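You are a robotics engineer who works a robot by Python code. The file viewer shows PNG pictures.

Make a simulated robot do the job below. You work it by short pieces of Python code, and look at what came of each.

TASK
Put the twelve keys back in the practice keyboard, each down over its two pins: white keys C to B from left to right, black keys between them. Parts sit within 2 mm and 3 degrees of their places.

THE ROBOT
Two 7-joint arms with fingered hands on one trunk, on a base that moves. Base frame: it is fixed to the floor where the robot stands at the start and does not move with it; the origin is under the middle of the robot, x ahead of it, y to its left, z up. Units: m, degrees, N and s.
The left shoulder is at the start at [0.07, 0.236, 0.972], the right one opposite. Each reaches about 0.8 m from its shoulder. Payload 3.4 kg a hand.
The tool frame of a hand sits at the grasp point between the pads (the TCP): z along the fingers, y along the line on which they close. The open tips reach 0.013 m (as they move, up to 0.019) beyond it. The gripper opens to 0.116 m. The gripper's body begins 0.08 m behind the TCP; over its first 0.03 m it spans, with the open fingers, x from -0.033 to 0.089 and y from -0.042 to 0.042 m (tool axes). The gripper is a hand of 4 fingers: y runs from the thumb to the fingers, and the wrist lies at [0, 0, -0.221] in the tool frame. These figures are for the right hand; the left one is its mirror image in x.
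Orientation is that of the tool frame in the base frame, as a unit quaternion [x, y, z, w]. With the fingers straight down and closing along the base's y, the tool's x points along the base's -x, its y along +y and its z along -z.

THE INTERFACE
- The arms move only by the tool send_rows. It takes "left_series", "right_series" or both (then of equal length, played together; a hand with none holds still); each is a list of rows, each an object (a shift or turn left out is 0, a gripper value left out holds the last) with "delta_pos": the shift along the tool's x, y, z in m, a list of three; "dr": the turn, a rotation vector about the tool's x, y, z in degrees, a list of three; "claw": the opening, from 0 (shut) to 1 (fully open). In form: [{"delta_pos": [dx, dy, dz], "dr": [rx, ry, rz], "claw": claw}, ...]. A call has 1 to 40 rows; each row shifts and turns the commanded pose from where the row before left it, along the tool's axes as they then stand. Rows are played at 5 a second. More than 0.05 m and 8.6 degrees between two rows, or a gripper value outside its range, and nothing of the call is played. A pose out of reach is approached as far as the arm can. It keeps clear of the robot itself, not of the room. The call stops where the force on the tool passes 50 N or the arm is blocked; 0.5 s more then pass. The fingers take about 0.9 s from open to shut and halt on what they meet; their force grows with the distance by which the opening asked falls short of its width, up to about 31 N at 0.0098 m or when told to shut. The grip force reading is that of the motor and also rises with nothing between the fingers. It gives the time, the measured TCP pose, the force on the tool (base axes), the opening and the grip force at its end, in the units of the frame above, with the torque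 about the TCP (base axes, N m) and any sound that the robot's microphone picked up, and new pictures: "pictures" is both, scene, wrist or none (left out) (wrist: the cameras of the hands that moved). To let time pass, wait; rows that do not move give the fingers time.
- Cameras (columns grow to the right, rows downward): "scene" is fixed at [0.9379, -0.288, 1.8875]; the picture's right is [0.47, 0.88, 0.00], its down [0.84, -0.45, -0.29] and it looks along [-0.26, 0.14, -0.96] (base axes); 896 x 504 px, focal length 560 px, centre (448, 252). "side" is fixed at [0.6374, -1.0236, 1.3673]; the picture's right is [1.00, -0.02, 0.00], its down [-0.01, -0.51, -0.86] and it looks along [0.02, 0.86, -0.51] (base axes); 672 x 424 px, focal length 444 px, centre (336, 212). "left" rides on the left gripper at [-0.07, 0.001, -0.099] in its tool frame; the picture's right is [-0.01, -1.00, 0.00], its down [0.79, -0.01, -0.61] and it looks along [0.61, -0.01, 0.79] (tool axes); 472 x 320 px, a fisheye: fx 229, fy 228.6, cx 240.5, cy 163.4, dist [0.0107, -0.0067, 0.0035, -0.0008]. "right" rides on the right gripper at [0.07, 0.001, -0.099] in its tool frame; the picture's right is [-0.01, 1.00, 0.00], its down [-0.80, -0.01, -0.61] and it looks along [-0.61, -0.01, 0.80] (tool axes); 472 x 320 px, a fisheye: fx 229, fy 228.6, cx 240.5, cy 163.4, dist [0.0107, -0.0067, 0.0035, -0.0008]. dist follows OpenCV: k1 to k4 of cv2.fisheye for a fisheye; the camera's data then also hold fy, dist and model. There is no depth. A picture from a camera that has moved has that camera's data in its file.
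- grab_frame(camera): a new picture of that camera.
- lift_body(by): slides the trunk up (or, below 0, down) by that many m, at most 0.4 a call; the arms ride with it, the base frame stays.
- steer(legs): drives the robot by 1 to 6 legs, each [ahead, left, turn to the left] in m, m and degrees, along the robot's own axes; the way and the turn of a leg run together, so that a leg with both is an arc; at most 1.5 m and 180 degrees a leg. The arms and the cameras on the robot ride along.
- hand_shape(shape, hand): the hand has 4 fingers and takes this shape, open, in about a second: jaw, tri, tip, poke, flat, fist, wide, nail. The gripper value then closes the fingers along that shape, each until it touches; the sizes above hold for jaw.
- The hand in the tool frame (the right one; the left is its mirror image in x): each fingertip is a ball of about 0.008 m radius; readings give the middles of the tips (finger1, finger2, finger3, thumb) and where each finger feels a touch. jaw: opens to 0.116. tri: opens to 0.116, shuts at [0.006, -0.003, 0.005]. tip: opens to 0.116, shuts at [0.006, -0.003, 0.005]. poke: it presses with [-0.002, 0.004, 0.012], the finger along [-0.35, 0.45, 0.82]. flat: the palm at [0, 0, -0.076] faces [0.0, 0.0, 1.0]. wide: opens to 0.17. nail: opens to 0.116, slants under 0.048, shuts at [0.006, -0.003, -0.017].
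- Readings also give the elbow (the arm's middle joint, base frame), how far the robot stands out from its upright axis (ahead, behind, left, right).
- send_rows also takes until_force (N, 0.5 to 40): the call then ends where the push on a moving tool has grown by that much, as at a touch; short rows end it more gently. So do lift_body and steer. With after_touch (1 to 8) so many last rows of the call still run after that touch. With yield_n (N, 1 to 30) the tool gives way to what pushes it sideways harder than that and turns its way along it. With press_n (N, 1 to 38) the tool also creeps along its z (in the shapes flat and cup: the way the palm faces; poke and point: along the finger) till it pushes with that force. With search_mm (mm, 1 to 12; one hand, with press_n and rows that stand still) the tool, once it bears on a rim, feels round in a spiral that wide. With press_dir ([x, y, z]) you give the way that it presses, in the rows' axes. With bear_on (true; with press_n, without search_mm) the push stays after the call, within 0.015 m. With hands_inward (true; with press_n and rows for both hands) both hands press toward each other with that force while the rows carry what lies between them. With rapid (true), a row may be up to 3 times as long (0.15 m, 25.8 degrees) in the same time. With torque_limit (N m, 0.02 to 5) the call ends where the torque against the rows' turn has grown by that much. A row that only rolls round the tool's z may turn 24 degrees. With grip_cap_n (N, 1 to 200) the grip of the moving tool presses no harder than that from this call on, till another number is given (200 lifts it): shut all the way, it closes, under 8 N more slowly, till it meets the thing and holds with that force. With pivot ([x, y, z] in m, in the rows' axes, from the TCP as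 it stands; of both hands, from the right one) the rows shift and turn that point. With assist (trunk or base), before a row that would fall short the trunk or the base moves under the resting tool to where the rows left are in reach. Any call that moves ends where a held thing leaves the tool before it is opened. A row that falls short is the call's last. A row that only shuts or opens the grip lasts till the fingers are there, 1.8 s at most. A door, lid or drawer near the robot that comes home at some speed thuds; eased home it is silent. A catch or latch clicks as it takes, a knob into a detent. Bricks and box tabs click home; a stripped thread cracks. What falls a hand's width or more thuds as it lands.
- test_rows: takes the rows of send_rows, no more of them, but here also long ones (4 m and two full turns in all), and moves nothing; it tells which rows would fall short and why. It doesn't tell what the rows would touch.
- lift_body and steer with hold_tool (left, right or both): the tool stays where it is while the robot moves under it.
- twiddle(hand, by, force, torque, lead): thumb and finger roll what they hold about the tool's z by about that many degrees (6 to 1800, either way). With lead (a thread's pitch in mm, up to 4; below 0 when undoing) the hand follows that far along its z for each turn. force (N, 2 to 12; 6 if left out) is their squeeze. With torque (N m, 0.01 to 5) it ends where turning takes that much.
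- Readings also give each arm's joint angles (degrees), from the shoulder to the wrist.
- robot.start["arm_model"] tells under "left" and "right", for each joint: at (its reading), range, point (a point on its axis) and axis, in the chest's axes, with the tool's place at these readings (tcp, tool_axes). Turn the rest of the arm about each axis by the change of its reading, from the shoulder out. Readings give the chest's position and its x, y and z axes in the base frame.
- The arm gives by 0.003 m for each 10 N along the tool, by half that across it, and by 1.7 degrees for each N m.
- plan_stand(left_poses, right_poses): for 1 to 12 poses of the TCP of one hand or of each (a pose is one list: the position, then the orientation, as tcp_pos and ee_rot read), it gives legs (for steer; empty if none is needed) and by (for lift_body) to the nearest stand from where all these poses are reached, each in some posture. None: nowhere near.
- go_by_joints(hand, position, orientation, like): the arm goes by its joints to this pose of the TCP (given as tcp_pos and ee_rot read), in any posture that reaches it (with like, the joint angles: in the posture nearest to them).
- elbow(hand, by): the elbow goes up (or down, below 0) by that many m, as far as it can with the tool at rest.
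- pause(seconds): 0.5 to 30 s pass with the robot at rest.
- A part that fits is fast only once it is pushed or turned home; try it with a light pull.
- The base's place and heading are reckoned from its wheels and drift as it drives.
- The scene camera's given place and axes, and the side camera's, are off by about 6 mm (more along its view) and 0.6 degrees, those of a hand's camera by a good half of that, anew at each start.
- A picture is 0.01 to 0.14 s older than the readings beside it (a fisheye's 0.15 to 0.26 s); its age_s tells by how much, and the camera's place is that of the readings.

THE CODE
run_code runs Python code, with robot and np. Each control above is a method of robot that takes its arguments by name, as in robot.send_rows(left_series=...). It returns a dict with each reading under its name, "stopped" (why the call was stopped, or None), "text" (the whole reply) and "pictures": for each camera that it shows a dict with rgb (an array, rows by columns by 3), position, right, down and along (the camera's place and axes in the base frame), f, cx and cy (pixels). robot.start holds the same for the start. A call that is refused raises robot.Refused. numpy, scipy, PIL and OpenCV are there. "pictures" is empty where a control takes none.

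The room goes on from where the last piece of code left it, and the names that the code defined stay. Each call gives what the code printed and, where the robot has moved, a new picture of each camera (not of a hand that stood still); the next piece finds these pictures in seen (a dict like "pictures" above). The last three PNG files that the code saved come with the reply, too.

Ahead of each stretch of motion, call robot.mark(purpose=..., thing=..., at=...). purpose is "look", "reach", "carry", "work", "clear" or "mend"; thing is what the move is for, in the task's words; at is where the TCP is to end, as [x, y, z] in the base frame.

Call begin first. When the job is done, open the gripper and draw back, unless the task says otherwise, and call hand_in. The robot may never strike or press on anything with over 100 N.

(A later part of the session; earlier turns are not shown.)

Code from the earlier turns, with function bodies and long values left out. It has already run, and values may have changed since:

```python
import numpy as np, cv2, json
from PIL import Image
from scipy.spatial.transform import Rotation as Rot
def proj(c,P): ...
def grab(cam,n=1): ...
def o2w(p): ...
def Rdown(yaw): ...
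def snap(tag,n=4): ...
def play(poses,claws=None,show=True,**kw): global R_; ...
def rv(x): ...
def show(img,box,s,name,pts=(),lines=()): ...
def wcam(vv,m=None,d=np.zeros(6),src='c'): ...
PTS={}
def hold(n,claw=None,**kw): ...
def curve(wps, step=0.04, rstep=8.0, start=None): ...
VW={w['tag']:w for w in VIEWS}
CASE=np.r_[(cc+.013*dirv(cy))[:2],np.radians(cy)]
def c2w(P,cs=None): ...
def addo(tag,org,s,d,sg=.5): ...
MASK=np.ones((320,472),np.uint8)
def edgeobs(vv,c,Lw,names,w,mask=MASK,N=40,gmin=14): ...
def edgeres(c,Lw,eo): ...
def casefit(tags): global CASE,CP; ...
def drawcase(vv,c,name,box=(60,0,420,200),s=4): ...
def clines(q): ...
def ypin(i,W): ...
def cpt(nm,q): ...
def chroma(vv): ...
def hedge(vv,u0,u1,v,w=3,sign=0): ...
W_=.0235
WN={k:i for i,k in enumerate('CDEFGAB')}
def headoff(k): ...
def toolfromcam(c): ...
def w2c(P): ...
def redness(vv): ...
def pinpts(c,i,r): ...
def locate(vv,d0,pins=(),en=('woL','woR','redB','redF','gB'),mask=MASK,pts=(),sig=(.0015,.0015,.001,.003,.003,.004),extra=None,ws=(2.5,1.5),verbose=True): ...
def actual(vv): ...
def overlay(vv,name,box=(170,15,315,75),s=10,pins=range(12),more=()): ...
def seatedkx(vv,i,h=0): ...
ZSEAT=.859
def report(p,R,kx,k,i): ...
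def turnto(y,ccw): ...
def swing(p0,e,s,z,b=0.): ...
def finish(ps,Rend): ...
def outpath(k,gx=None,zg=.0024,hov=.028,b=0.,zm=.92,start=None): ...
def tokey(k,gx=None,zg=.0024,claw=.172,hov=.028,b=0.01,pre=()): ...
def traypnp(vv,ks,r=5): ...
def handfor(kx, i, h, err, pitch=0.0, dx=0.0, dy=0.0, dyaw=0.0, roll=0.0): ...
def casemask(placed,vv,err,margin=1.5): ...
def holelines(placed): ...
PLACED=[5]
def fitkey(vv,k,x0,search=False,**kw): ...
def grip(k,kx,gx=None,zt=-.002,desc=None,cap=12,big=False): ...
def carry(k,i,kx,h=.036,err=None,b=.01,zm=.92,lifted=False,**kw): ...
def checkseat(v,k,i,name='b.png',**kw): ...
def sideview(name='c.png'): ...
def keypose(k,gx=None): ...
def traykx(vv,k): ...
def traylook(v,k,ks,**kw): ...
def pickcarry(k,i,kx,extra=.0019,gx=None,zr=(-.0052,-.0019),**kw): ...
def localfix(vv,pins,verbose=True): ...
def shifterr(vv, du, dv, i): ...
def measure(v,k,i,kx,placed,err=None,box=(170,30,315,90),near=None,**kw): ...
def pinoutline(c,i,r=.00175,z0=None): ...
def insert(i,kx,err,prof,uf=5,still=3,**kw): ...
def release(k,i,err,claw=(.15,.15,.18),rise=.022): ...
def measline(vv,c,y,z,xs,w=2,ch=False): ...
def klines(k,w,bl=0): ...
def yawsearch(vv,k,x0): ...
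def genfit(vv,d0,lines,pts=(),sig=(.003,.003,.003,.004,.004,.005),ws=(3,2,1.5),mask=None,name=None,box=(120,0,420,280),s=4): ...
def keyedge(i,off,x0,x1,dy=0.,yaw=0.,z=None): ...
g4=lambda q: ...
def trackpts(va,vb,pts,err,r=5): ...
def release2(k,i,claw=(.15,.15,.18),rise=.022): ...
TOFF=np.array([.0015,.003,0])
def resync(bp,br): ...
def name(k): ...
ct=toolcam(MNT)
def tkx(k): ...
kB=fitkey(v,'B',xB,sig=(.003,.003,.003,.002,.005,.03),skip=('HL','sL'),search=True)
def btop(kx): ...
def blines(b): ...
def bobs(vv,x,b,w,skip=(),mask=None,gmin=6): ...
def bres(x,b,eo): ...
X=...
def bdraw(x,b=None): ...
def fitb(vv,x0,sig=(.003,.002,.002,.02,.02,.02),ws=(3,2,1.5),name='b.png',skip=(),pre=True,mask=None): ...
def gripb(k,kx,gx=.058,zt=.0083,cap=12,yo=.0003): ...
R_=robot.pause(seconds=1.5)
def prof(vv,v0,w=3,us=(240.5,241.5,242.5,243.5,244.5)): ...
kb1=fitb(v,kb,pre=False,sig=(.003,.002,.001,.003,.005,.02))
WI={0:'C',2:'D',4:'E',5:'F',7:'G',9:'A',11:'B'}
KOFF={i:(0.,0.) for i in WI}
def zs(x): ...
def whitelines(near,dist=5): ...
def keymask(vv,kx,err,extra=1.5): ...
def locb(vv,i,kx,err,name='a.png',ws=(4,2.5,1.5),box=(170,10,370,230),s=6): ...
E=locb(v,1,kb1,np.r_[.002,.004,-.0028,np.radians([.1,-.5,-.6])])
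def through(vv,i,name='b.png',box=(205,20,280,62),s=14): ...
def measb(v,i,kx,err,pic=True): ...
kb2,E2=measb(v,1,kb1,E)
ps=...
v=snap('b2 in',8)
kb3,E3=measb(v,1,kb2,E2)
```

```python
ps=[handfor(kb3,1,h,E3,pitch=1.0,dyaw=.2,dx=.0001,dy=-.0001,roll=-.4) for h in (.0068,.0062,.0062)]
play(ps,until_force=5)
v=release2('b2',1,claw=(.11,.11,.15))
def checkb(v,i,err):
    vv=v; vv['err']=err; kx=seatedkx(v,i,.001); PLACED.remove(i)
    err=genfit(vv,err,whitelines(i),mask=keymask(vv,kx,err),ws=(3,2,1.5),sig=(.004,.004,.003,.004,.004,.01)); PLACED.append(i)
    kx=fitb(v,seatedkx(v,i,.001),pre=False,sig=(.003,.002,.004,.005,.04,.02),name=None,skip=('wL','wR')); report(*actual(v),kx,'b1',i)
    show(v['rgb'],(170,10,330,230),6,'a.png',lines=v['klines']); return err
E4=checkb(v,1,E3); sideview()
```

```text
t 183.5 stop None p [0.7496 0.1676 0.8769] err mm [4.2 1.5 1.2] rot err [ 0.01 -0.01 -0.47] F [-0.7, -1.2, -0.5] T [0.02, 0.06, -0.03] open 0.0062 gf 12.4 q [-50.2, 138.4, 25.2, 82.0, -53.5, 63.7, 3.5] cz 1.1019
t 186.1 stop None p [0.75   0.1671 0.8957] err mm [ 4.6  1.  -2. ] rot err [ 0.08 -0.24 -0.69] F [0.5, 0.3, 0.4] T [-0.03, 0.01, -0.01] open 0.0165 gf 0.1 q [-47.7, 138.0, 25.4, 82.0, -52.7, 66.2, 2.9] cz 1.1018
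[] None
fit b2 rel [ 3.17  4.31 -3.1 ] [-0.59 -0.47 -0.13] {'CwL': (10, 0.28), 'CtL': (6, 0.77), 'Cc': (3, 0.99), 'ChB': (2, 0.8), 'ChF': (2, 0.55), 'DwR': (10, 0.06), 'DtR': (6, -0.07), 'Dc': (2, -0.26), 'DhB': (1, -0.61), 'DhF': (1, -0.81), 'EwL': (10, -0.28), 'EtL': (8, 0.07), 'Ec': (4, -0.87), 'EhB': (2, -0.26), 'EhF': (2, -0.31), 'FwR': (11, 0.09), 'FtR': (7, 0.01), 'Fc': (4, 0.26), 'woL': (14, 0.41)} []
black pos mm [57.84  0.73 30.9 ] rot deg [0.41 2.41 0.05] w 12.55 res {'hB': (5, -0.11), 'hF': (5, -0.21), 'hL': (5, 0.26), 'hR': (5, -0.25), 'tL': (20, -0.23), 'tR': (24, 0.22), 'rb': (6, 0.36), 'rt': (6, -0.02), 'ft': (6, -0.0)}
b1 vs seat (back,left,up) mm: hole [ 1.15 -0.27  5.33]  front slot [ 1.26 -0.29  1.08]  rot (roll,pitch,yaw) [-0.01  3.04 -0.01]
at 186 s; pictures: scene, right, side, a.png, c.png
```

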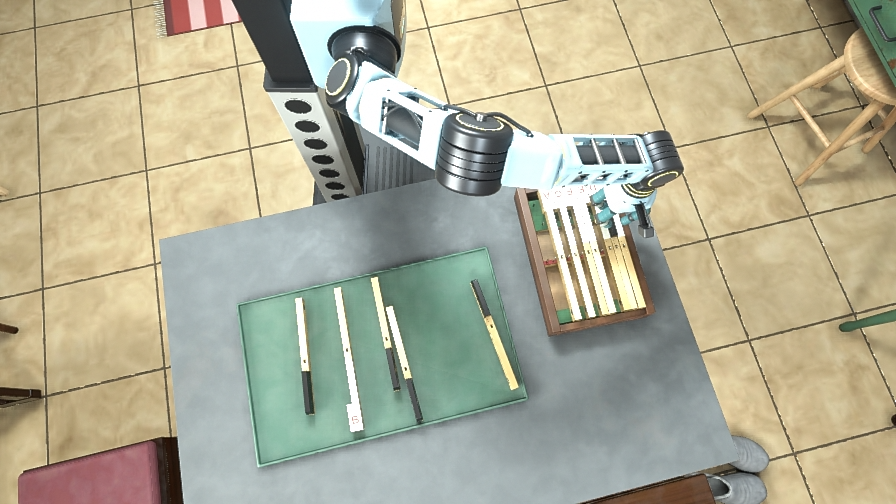

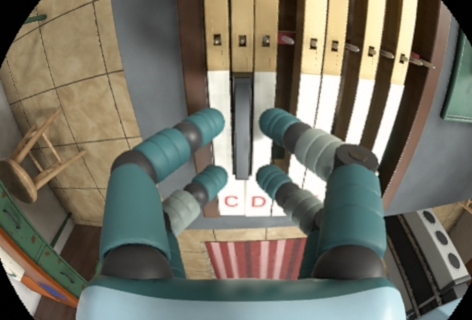

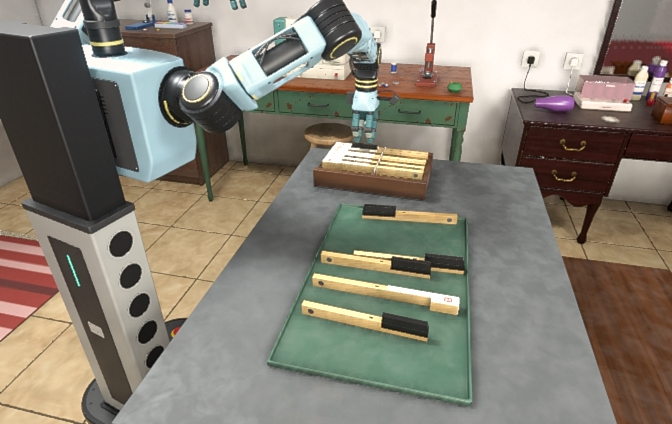

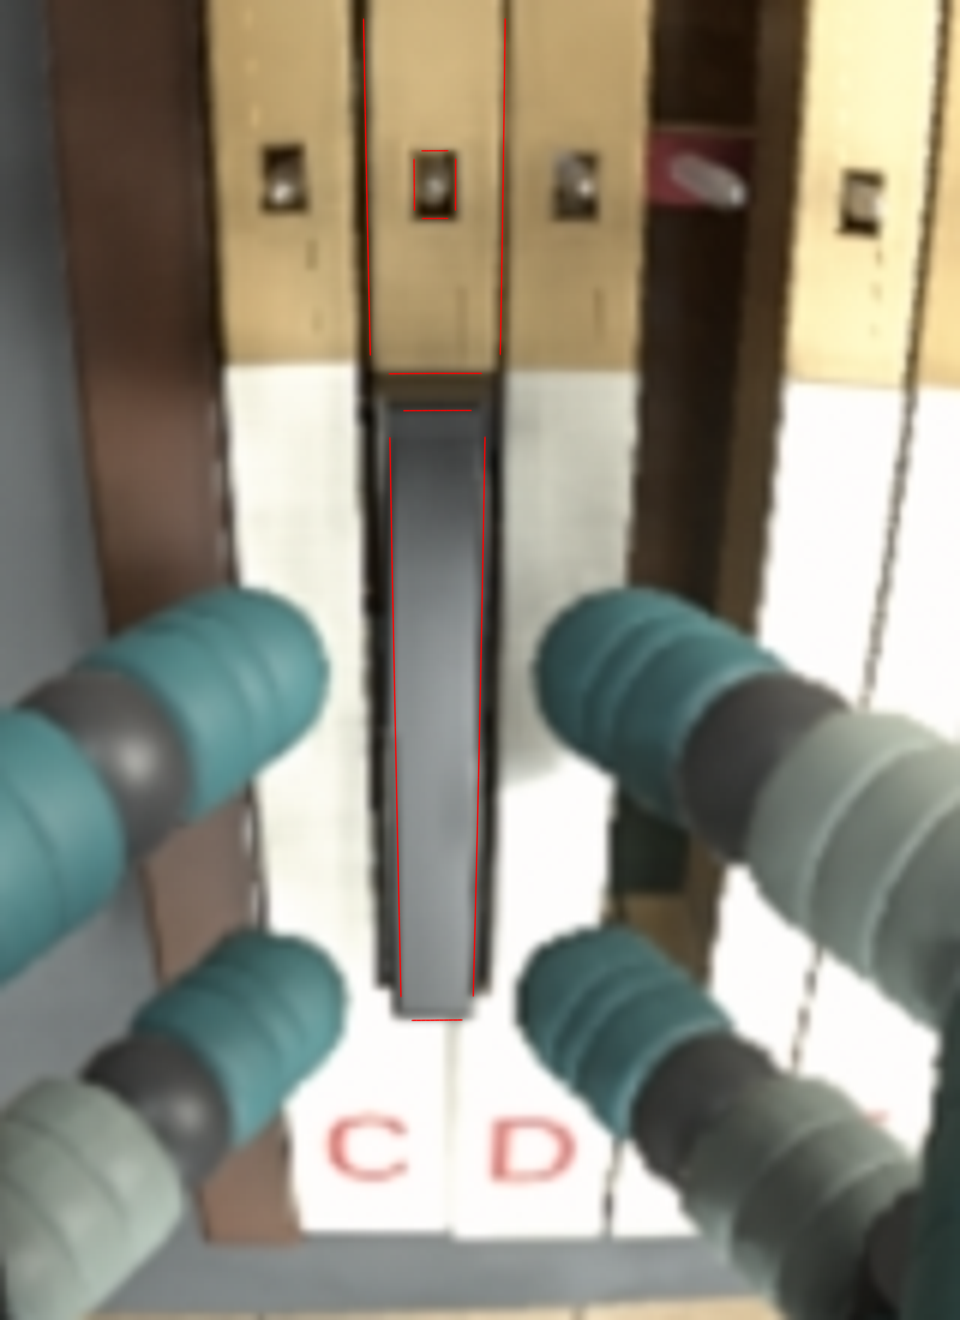

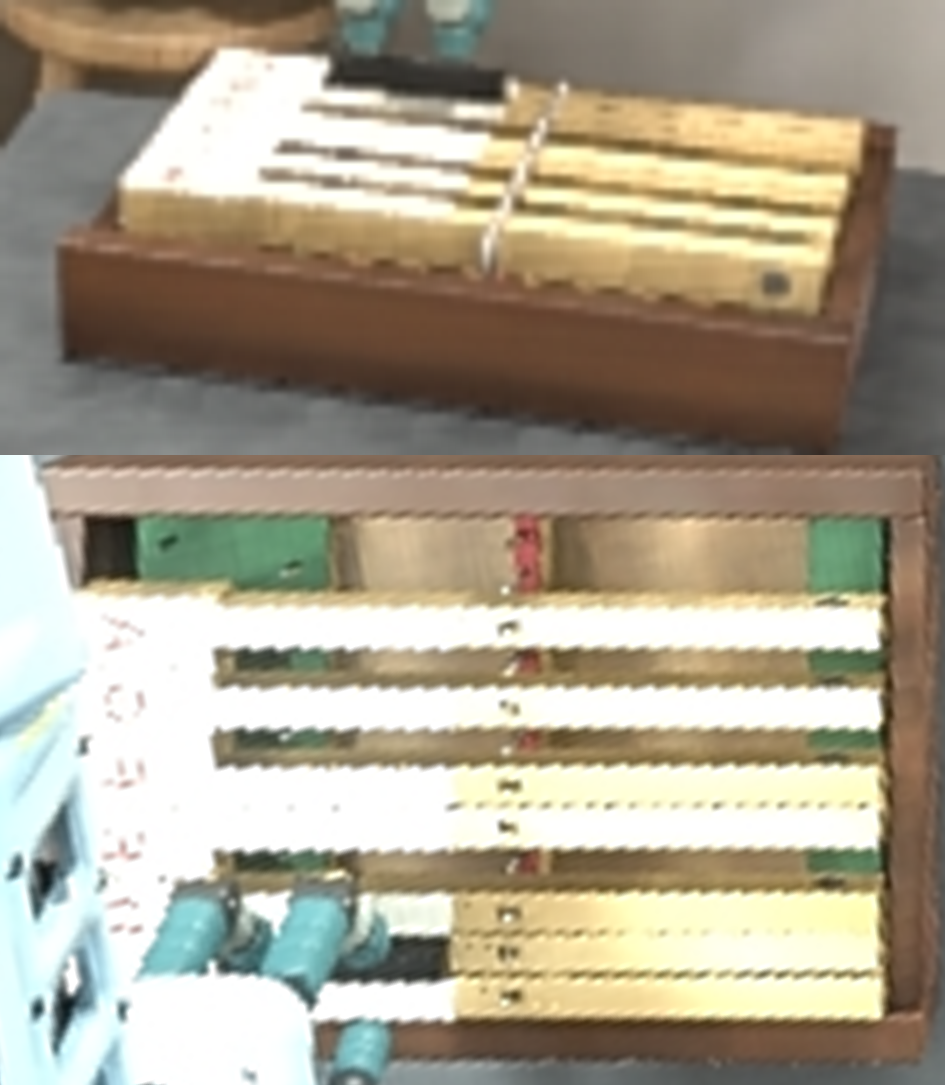

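```python
def seat0(v,i,h=.0012,pitch=.5):
    p,R=actual(v); return np.r_[R.T@(c2w([0,ypin(i,W_),ZSEAT+h])-p),Rot.from_matrix(R.T@Rdown(np.degrees(CASE[2]))@rv(np.radians([0,pitch,0]))).as_rotvec()]
kx=fitb(v,seat0(v,1),pre=False,sig=(.003,.002,.004,.005,.001,.02),name=None); report(*actual(v),kx,'b1',1)
c=wcam(v,None,v['err']); xs=np.linspace(-.012,.03,8)
for i,w in((0,.0131),(1,.0124),(2,.0131)):
    y=ypin(i,W_); l=measline(v,c,y+w/2,ZSEAT+.0012,xs,w=1.2); r=measline(v,c,y-w/2,ZSEAT+.0012,xs,w=1.2); print(i,((l-r)*1e3).round(2),(((l+r)/2-y)*1e3).round(2))
show(grab('side',8)['rgb'],(365,138,435,175),16,'a.png')
```

```text
black pos mm [57.19  0.4  34.83] rot deg [ 0.63 -0.09 -0.16] w 12.96 res {'hB': (5, 0.32), 'hF': (5, -0.02), 'hL': (5, -0.28), 'hR': (5, -0.96), 'wL': (14, -0.84), 'tL': (18, -0.14), 'wR': (13, -0.1), 'tR': (21, 0.31), 'rb': (6, 0.14), 'rt': (6, -1.41), 'ft': (6, 0.3)}
b1 vs seat (back,left,up) mm: hole [-0.39  0.11  1.36]  front slot [-0.38 -0.18  0.61]  rot (roll,pitch,yaw) [ 0.21  0.54 -0.2 ]
0 [13.33 13.21 13.1  13.32 13.1  13.15 13.04 12.93] [-0.24 -0.23 -0.23 -0.23 -0.11 -0.19 -0.14 -0.25]
1 [13.28 12.23 13.48 12.23 12.34 12.24 12.29 12.18] [ 0.44 -0.32  0.31 -0.31 -0.42 -0.36 -0.22 -0.22]
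2 [12.68 12.87 13.72 13.77 13.71 12.93 12.82 12.71] [0.15 0.06 0.54 0.51 0.53 0.14 0.08 0.19]
at 186 s; pictures: a.png
```

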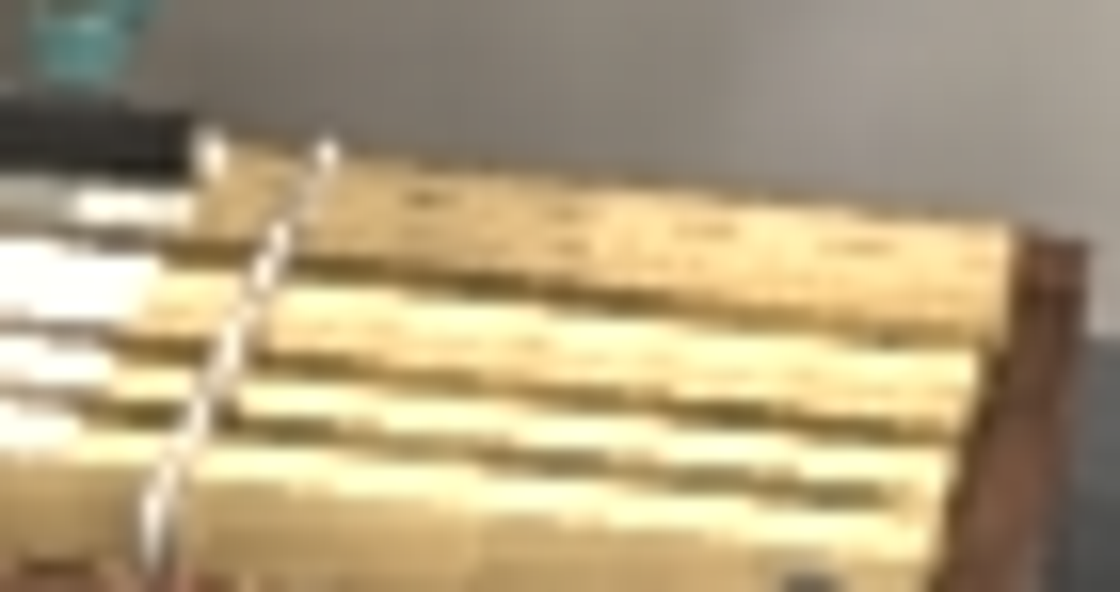

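```python
vt=VW['b2 tray']
def setpts(k,vv,kx):
    h=vv['cp']+vv['cR']@kx[:3]+TOFF; d=vv['cR']@rv(kx[3:])@[1,0,0]; h[2]=.8243; d[2]=0
    print(k,'moved',((h-PTS['h'+k])*1e3).round(1)); PTS['h'+k]=h; PTS['e'+k]=h+.123*d
setpts('B',vt,kB); setpts('b1',vt,X[1])
KOFF[0]=(-.0002,0.); KOFF[2]=(.0002,-.1)
v=tokey('B',gx=.052,zg=-.001,claw=.172,hov=.028)
x0=traykx(v,'B'); kx=fitkey(v,'B',x0,search=True,name='b.png',sig=(.003,.002,.0015,.002,.012,.02))
```

```text
B moved [-0.8 -3.2 -0. ]
b1 moved [-0.8  0.3 -0. ]
t 192.2 stop None p [ 0.7734 -0.4128  0.8531] err mm [2.5 0.  1.8] rot err [ 0.19 -0.26 -0.4 ] F [0.3, -0.3, 1.0] T [-0.02, 0.02, 0.04] open 0.0187 gf 0.0 q [26.6, 138.6, -97.7, 94.0, -30.1, 45.9, 93.3] cz 1.1014
key B pos mm [53.76  0.53 24.2 ] rot deg [ 0.    0.69 -0.26] w [12.4   0.22] res {'hB': 0.16, 'hF': -0.1, 'hL': 0.17, 'hR': -0.29, 'wL': 0.0, 'wR': -0.03, 'tL': -0.06, 'HL': 0.03, 'sL': 0.35, 'tR': -0.02, 'HR': 0.15, 'front': 0.19}
at 192 s; pictures: scene, right, side, b.png
```

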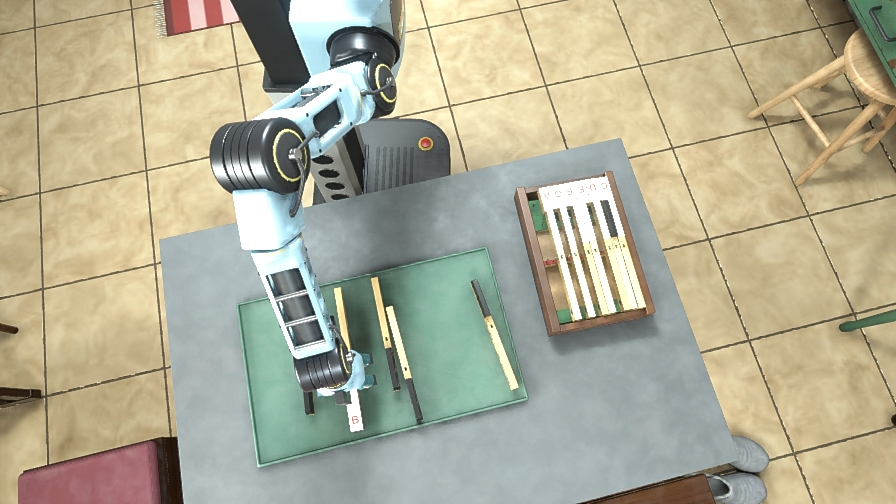

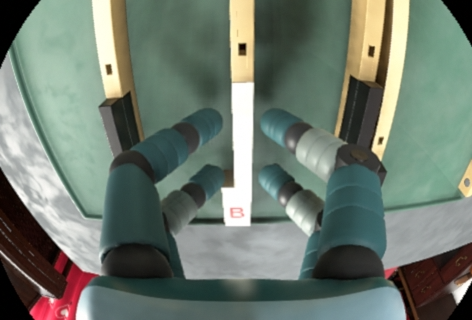

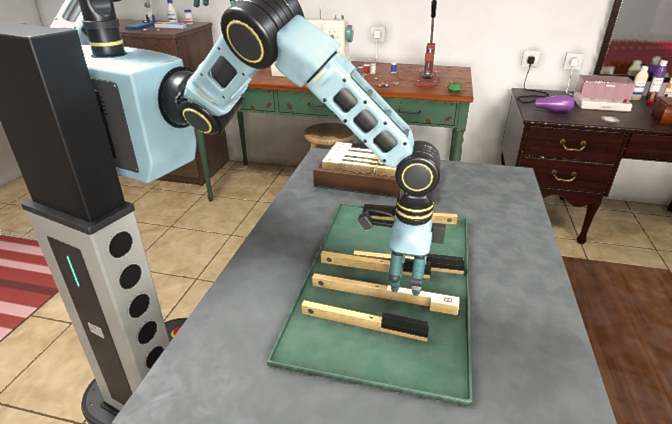

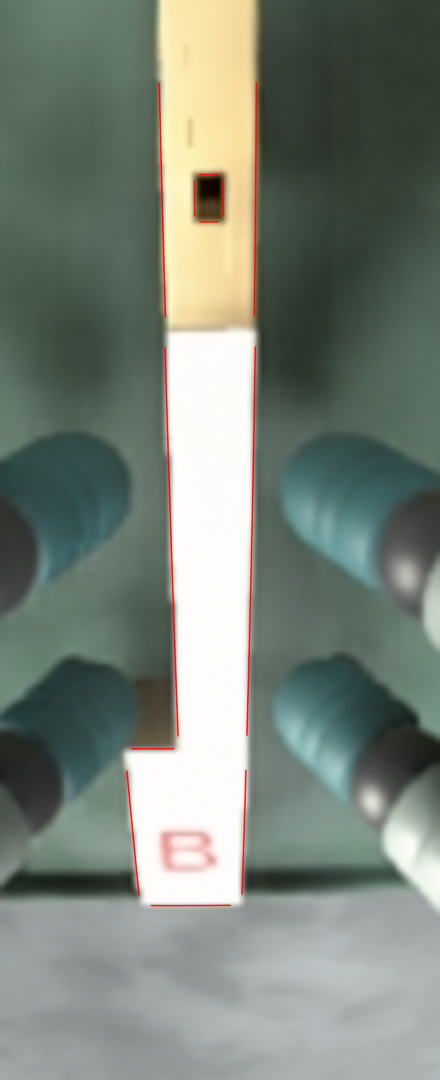

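```python
v,kx=pickcarry('B',11,kx,extra=.0028,gx=.054,h=.033,dyaw=-.2,dx=.0003)
kx_,ERR=measure(v,'B',11,kx,PLACED,sig=(.003,.002,.0015,.002,.012,.02),box=(160,25,305,85))
```

```text
t 195.2 stop None p [ 0.7717 -0.4113  0.8241] err mm [ 0.4  1.2 -0.2] rot err [ 0.19 -0.26 -0.65] F [0.3, 0.2, 0.6] T [0.01, 0.0, 0.03] open 0.0062 gf 11.5 q [28.0, 135.1, -99.9, 93.8, -31.4, 42.3, 94.3] cz 1.1029
[[0.0194, 0.0131, 0.0047], [-0.0184, 0.012, 0.0049], [-0.019, -0.0117, 0.004], [0.0193, -0.01, 0.0048]] [[0.0188, 0.0076, 0.0047], [-0.0177, 0.0069, 0.0052], [-0.0192, -0.0067, 0.0036], [0.0192, -0.0046, 0.0061]]
key B pos mm [52.22  2.07 -3.35] rot deg [-0.1   0.24  1.42] w [12.32  0.28] res {'hB': 0.16, 'hF': -0.14, 'hL': 0.09, 'hR': -0.33, 'wL': -0.01, 'wR': 0.01, 'tL': -0.05, 'HL': 0.06, 'sL': 0.16, 'tR': -0.03, 'HR': 0.07, 'front': 0.14}
t 202.3 stop None p [0.7164 0.0355 0.8918] err mm [5.9 1.8 0.1] rot err [ 0.04  0.33 -0.51] F [-0.1, -0.4, -0.7] T [0.01, 0.1, -0.01] open 0.0052 gf 12.3 q [-9.7, 112.0, 0.1, 113.5, -73.1, 72.3, 9.8] cz 1.1021
key B pos mm [52.87  2.05 -3.92] rot deg [-0.1  -0.32  1.29] w [12.13  0.32] res {'hB': 0.21, 'hF': -0.17, 'hL': 0.14, 'hR': -0.3, 'wL': 0.08, 'wR': -0.03, 'tL': -0.1, 'HL': 0.15, 'sL': 0.17, 'tR': -0.01, 'HR': -0.04, 'front': 0.07}
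locate B hover dp mm [ 3.62  3.44 -2.22] drot [-0.05 -0.53 -0.4 ] r 1.66 [(39, 0.29), (7, 0.42)]
pin shifts px [(10, [0.4, 0.0], 0.119)]
B vs seat (back,left,up) mm: hole [ 2.91 -0.89 34.65]  front slot [ 2.91 -0.98 34.78]  rot (roll,pitch,yaw) [ 0.09 -0.06 -0.04]
at 202 s; pictures: scene, right, side, b.png, a.png
```

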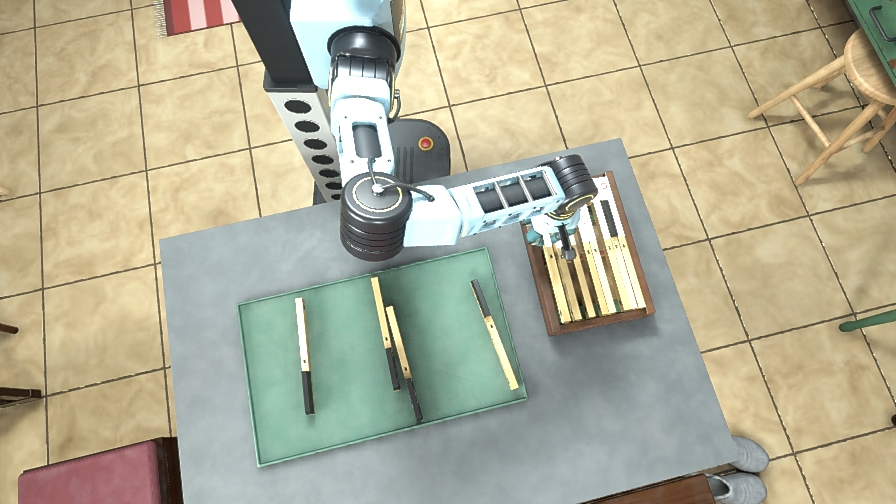

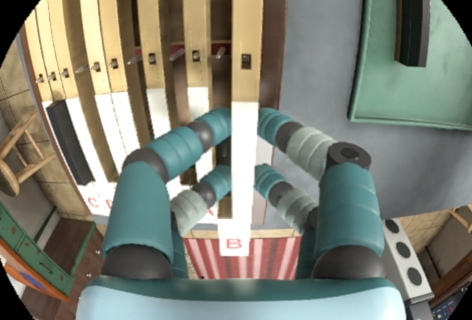

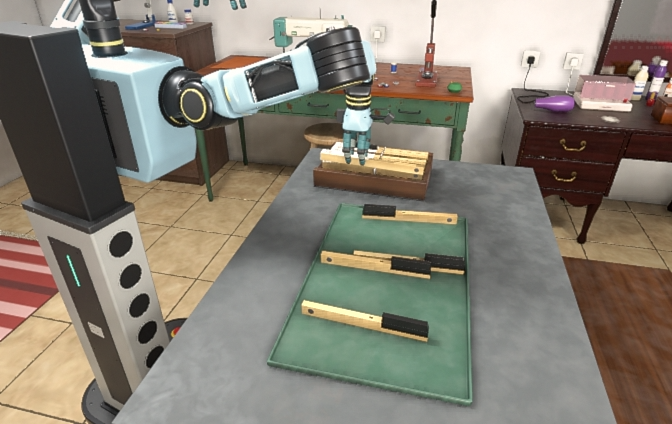

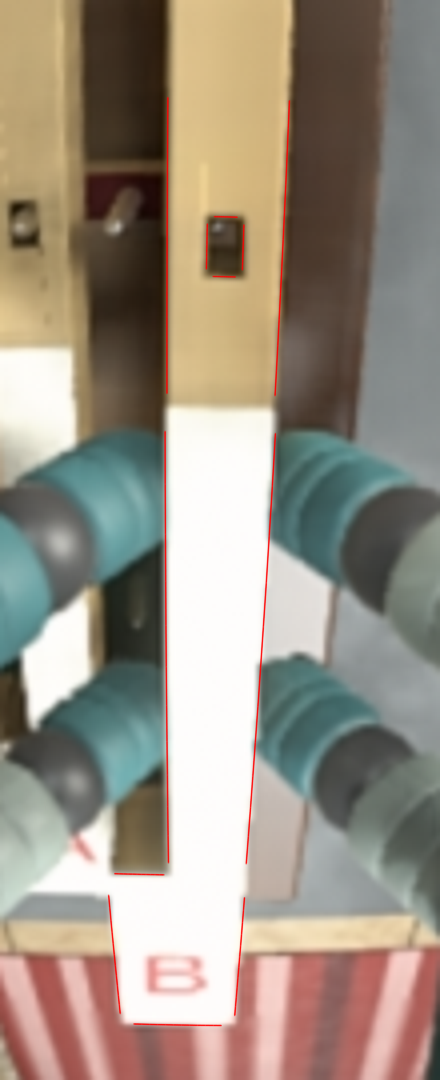

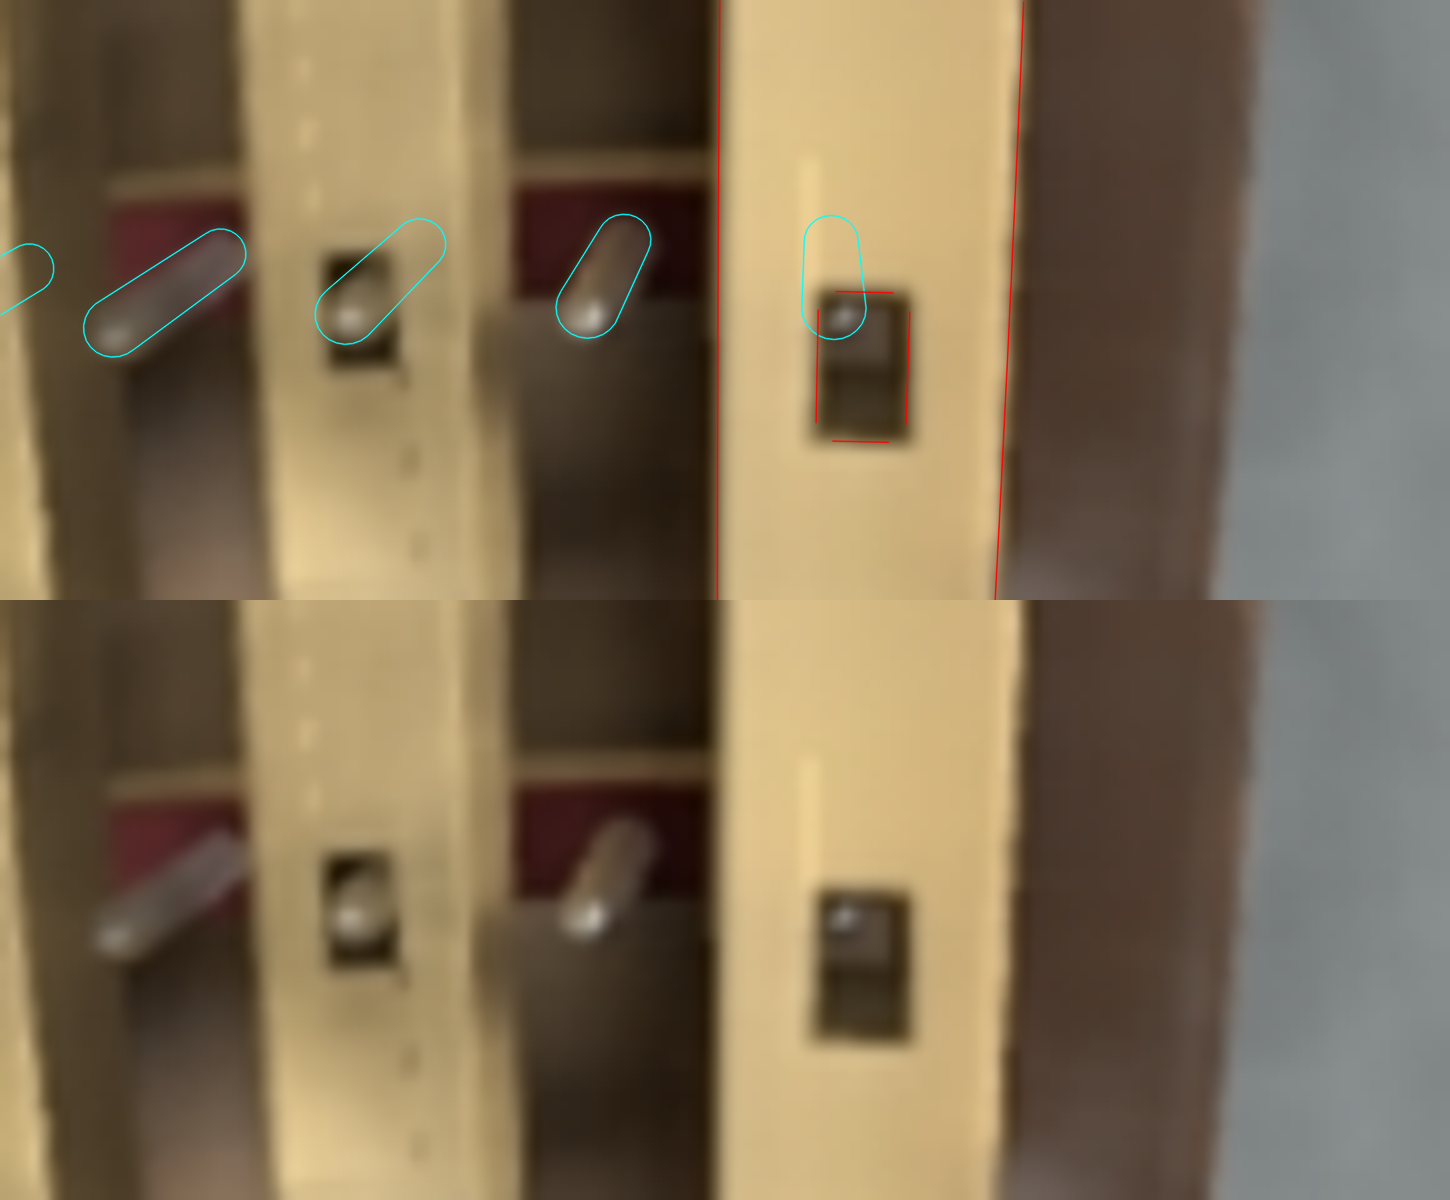

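```python
Ea=ERR.copy(); through(v,11,name='c.png')
def keymaskw(vv,kx,err): return keymask(vv,kx,err)
Eb=genfit(v,Ea,whitelines(11,6),mask=keymask(v,kx_,Ea),name='a.png',box=(110,10,310,240),s=5,ws=(3,2,1.5),sig=(.004,.004,.003,.004,.004,.01)); report(*actual(v),kx_,'B',11)
```

```text
fit B hover [ 4.51  3.31 -0.68] [ 0.05 -0.64 -0.31] {'FwR': (12, 0.84), 'FtR': (7, 0.52), 'Fc': (4, -0.8), 'GwL': (12, -0.67), 'GtL': (5, -0.5), 'GwR': (12, -0.19), 'GtR': (6, -0.3), 'Gc': (4, 0.27), 'AwL': (12, -0.08), 'AtL': (7, -0.15), 'AwR': (12, 0.4), 'AtR': (5, -0.06), 'Ac': (4, 0.08), 'AhB': (2, 0.55), 'AhF': (2, -0.1), 'woR': (12, -0.05)} []
B vs seat (back,left,up) mm: hole [ 3.76 -0.64 36.25]  front slot [ 3.75 -0.92 36.24]  rot (roll,pitch,yaw) [ 0.23  0.02 -0.13]
at 202 s; pictures: c.png, a.png
```

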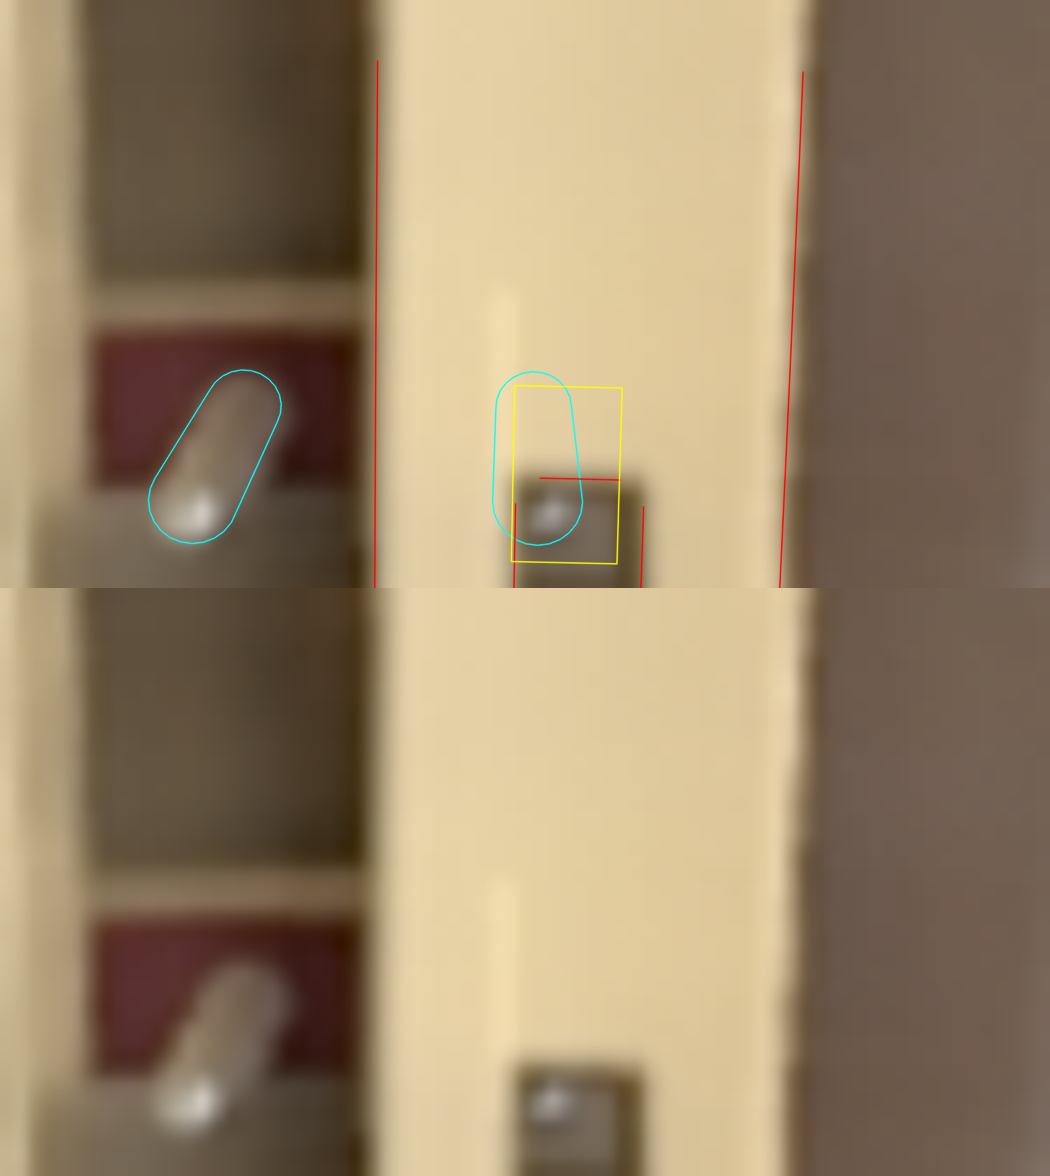

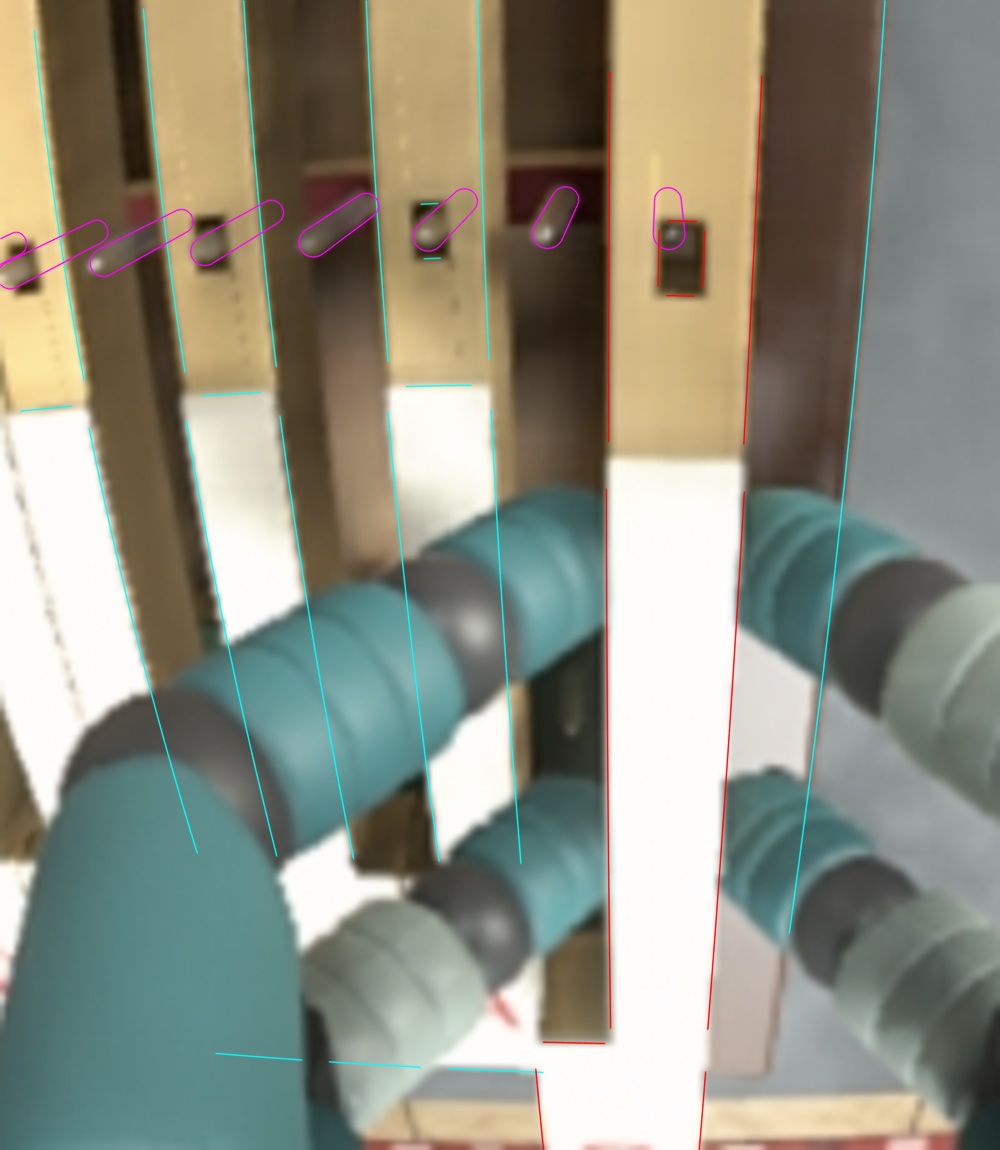

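```python
ERR=.65*Ea+.35*Eb
insert(11,kx_,ERR,[(.034,.2,-.1),(.032,.5,-.15),(.030,.8,-.2),(.029,.9,-.2)],dx=.0005,dy=-.0001,roll=.1,still=4)
v=snap('B near',8); VW[v['tag']]=v
def measw(v,k,i,kx,err):
    kx,Ea=measure(v,k,i,kx,PLACED,err,sig=(.003,.002,.0015,.002,.012,.02),box=(160,25,305,85)); through(v,i,name='c.png',box=(205,35,280,77))
    Eb=genfit(v,Ea,whitelines(i,6),mask=keymask(v,kx,Ea),ws=(3,2,1.5),sig=(.004,.004,.003,.004,.004,.01)); report(*actual(v),kx,k,i)
    v['err']=.65*Ea+.35*Eb; return kx,v['err']
kx2,E2=measw(v,'B',11,kx_,ERR)
```

```text
t 204.1 stop None p [0.7134 0.037  0.8862] err mm [5.3 1.9 1.6] rot err [ 0.08  0.09 -0.51] F [1.6, -0.7, -0.1] T [0.02, -0.02, 0.04] open 0.0052 gf 11.8 q [-11.6, 112.8, 0.8, 114.8, -74.5, 70.8, 11.8] cz 1.1021
mean F [0.78, -0.04, -0.08] touch [[0.019, 0.007, 0.0051], [-0.0176, 0.0072, 0.0053], [-0.0185, -0.0057, 0.0045], [0.0186, -0.0055, 0.0047]]
key B pos mm [52.75  1.94 -3.44] rot deg [-0.1  -0.37  1.11] w [12.18  0.27] res {'hB': 0.2, 'hF': -0.24, 'hL': 0.44, 'hR': -0.48, 'wL': -0.01, 'wR': 0.07, 'tL': 0.01, 'HL': 0.11, 'sL': -0.37, 'tR': -0.08, 'HR': -0.1, 'front': -0.22}
locate B near dp mm [ 2.88  3.89 -1.98] drot [-0.   -0.6  -0.46] r 1.62 [(35, 0.41), (5, 0.26)]
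pin shifts px [(10, [1.3, -0.5], 0.111)]
B vs seat (back,left,up) mm: hole [-0.75  0.62 28.23]  front slot [-0.76  0.01 26.35]  rot (roll,pitch,yaw) [ 0.12  0.88 -0.28]
fit B near [ 3.7   3.86 -0.57] [ 0.09 -0.78 -0.39] {'FwR': (12, 0.89), 'FtR': (7, 0.34), 'Fc': (4, -0.57), 'GwL': (12, -0.69), 'GtL': (6, -0.47), 'GwR': (12, -0.13), 'GtR': (6, -0.27), 'Gc': (4, 0.4), 'AwL': (11, -0.03), 'AtL': (6, -0.06), 'AwR': (11, 0.32), 'AtR': (4, 0.04), 'Ac': (4, -0.18), 'AhB': (2, 0.39), 'AhF': (2, 0.04), 'woR': (11, -0.03)} []
B vs seat (back,left,up) mm: hole [ 0.19  0.42 29.77]  front slot [ 0.18 -0.34 27.59]  rot (roll,pitch,yaw) [ 0.26  1.02 -0.36]
at 204 s; pictures: scene, right, side, b.png, a.png, c.png
```

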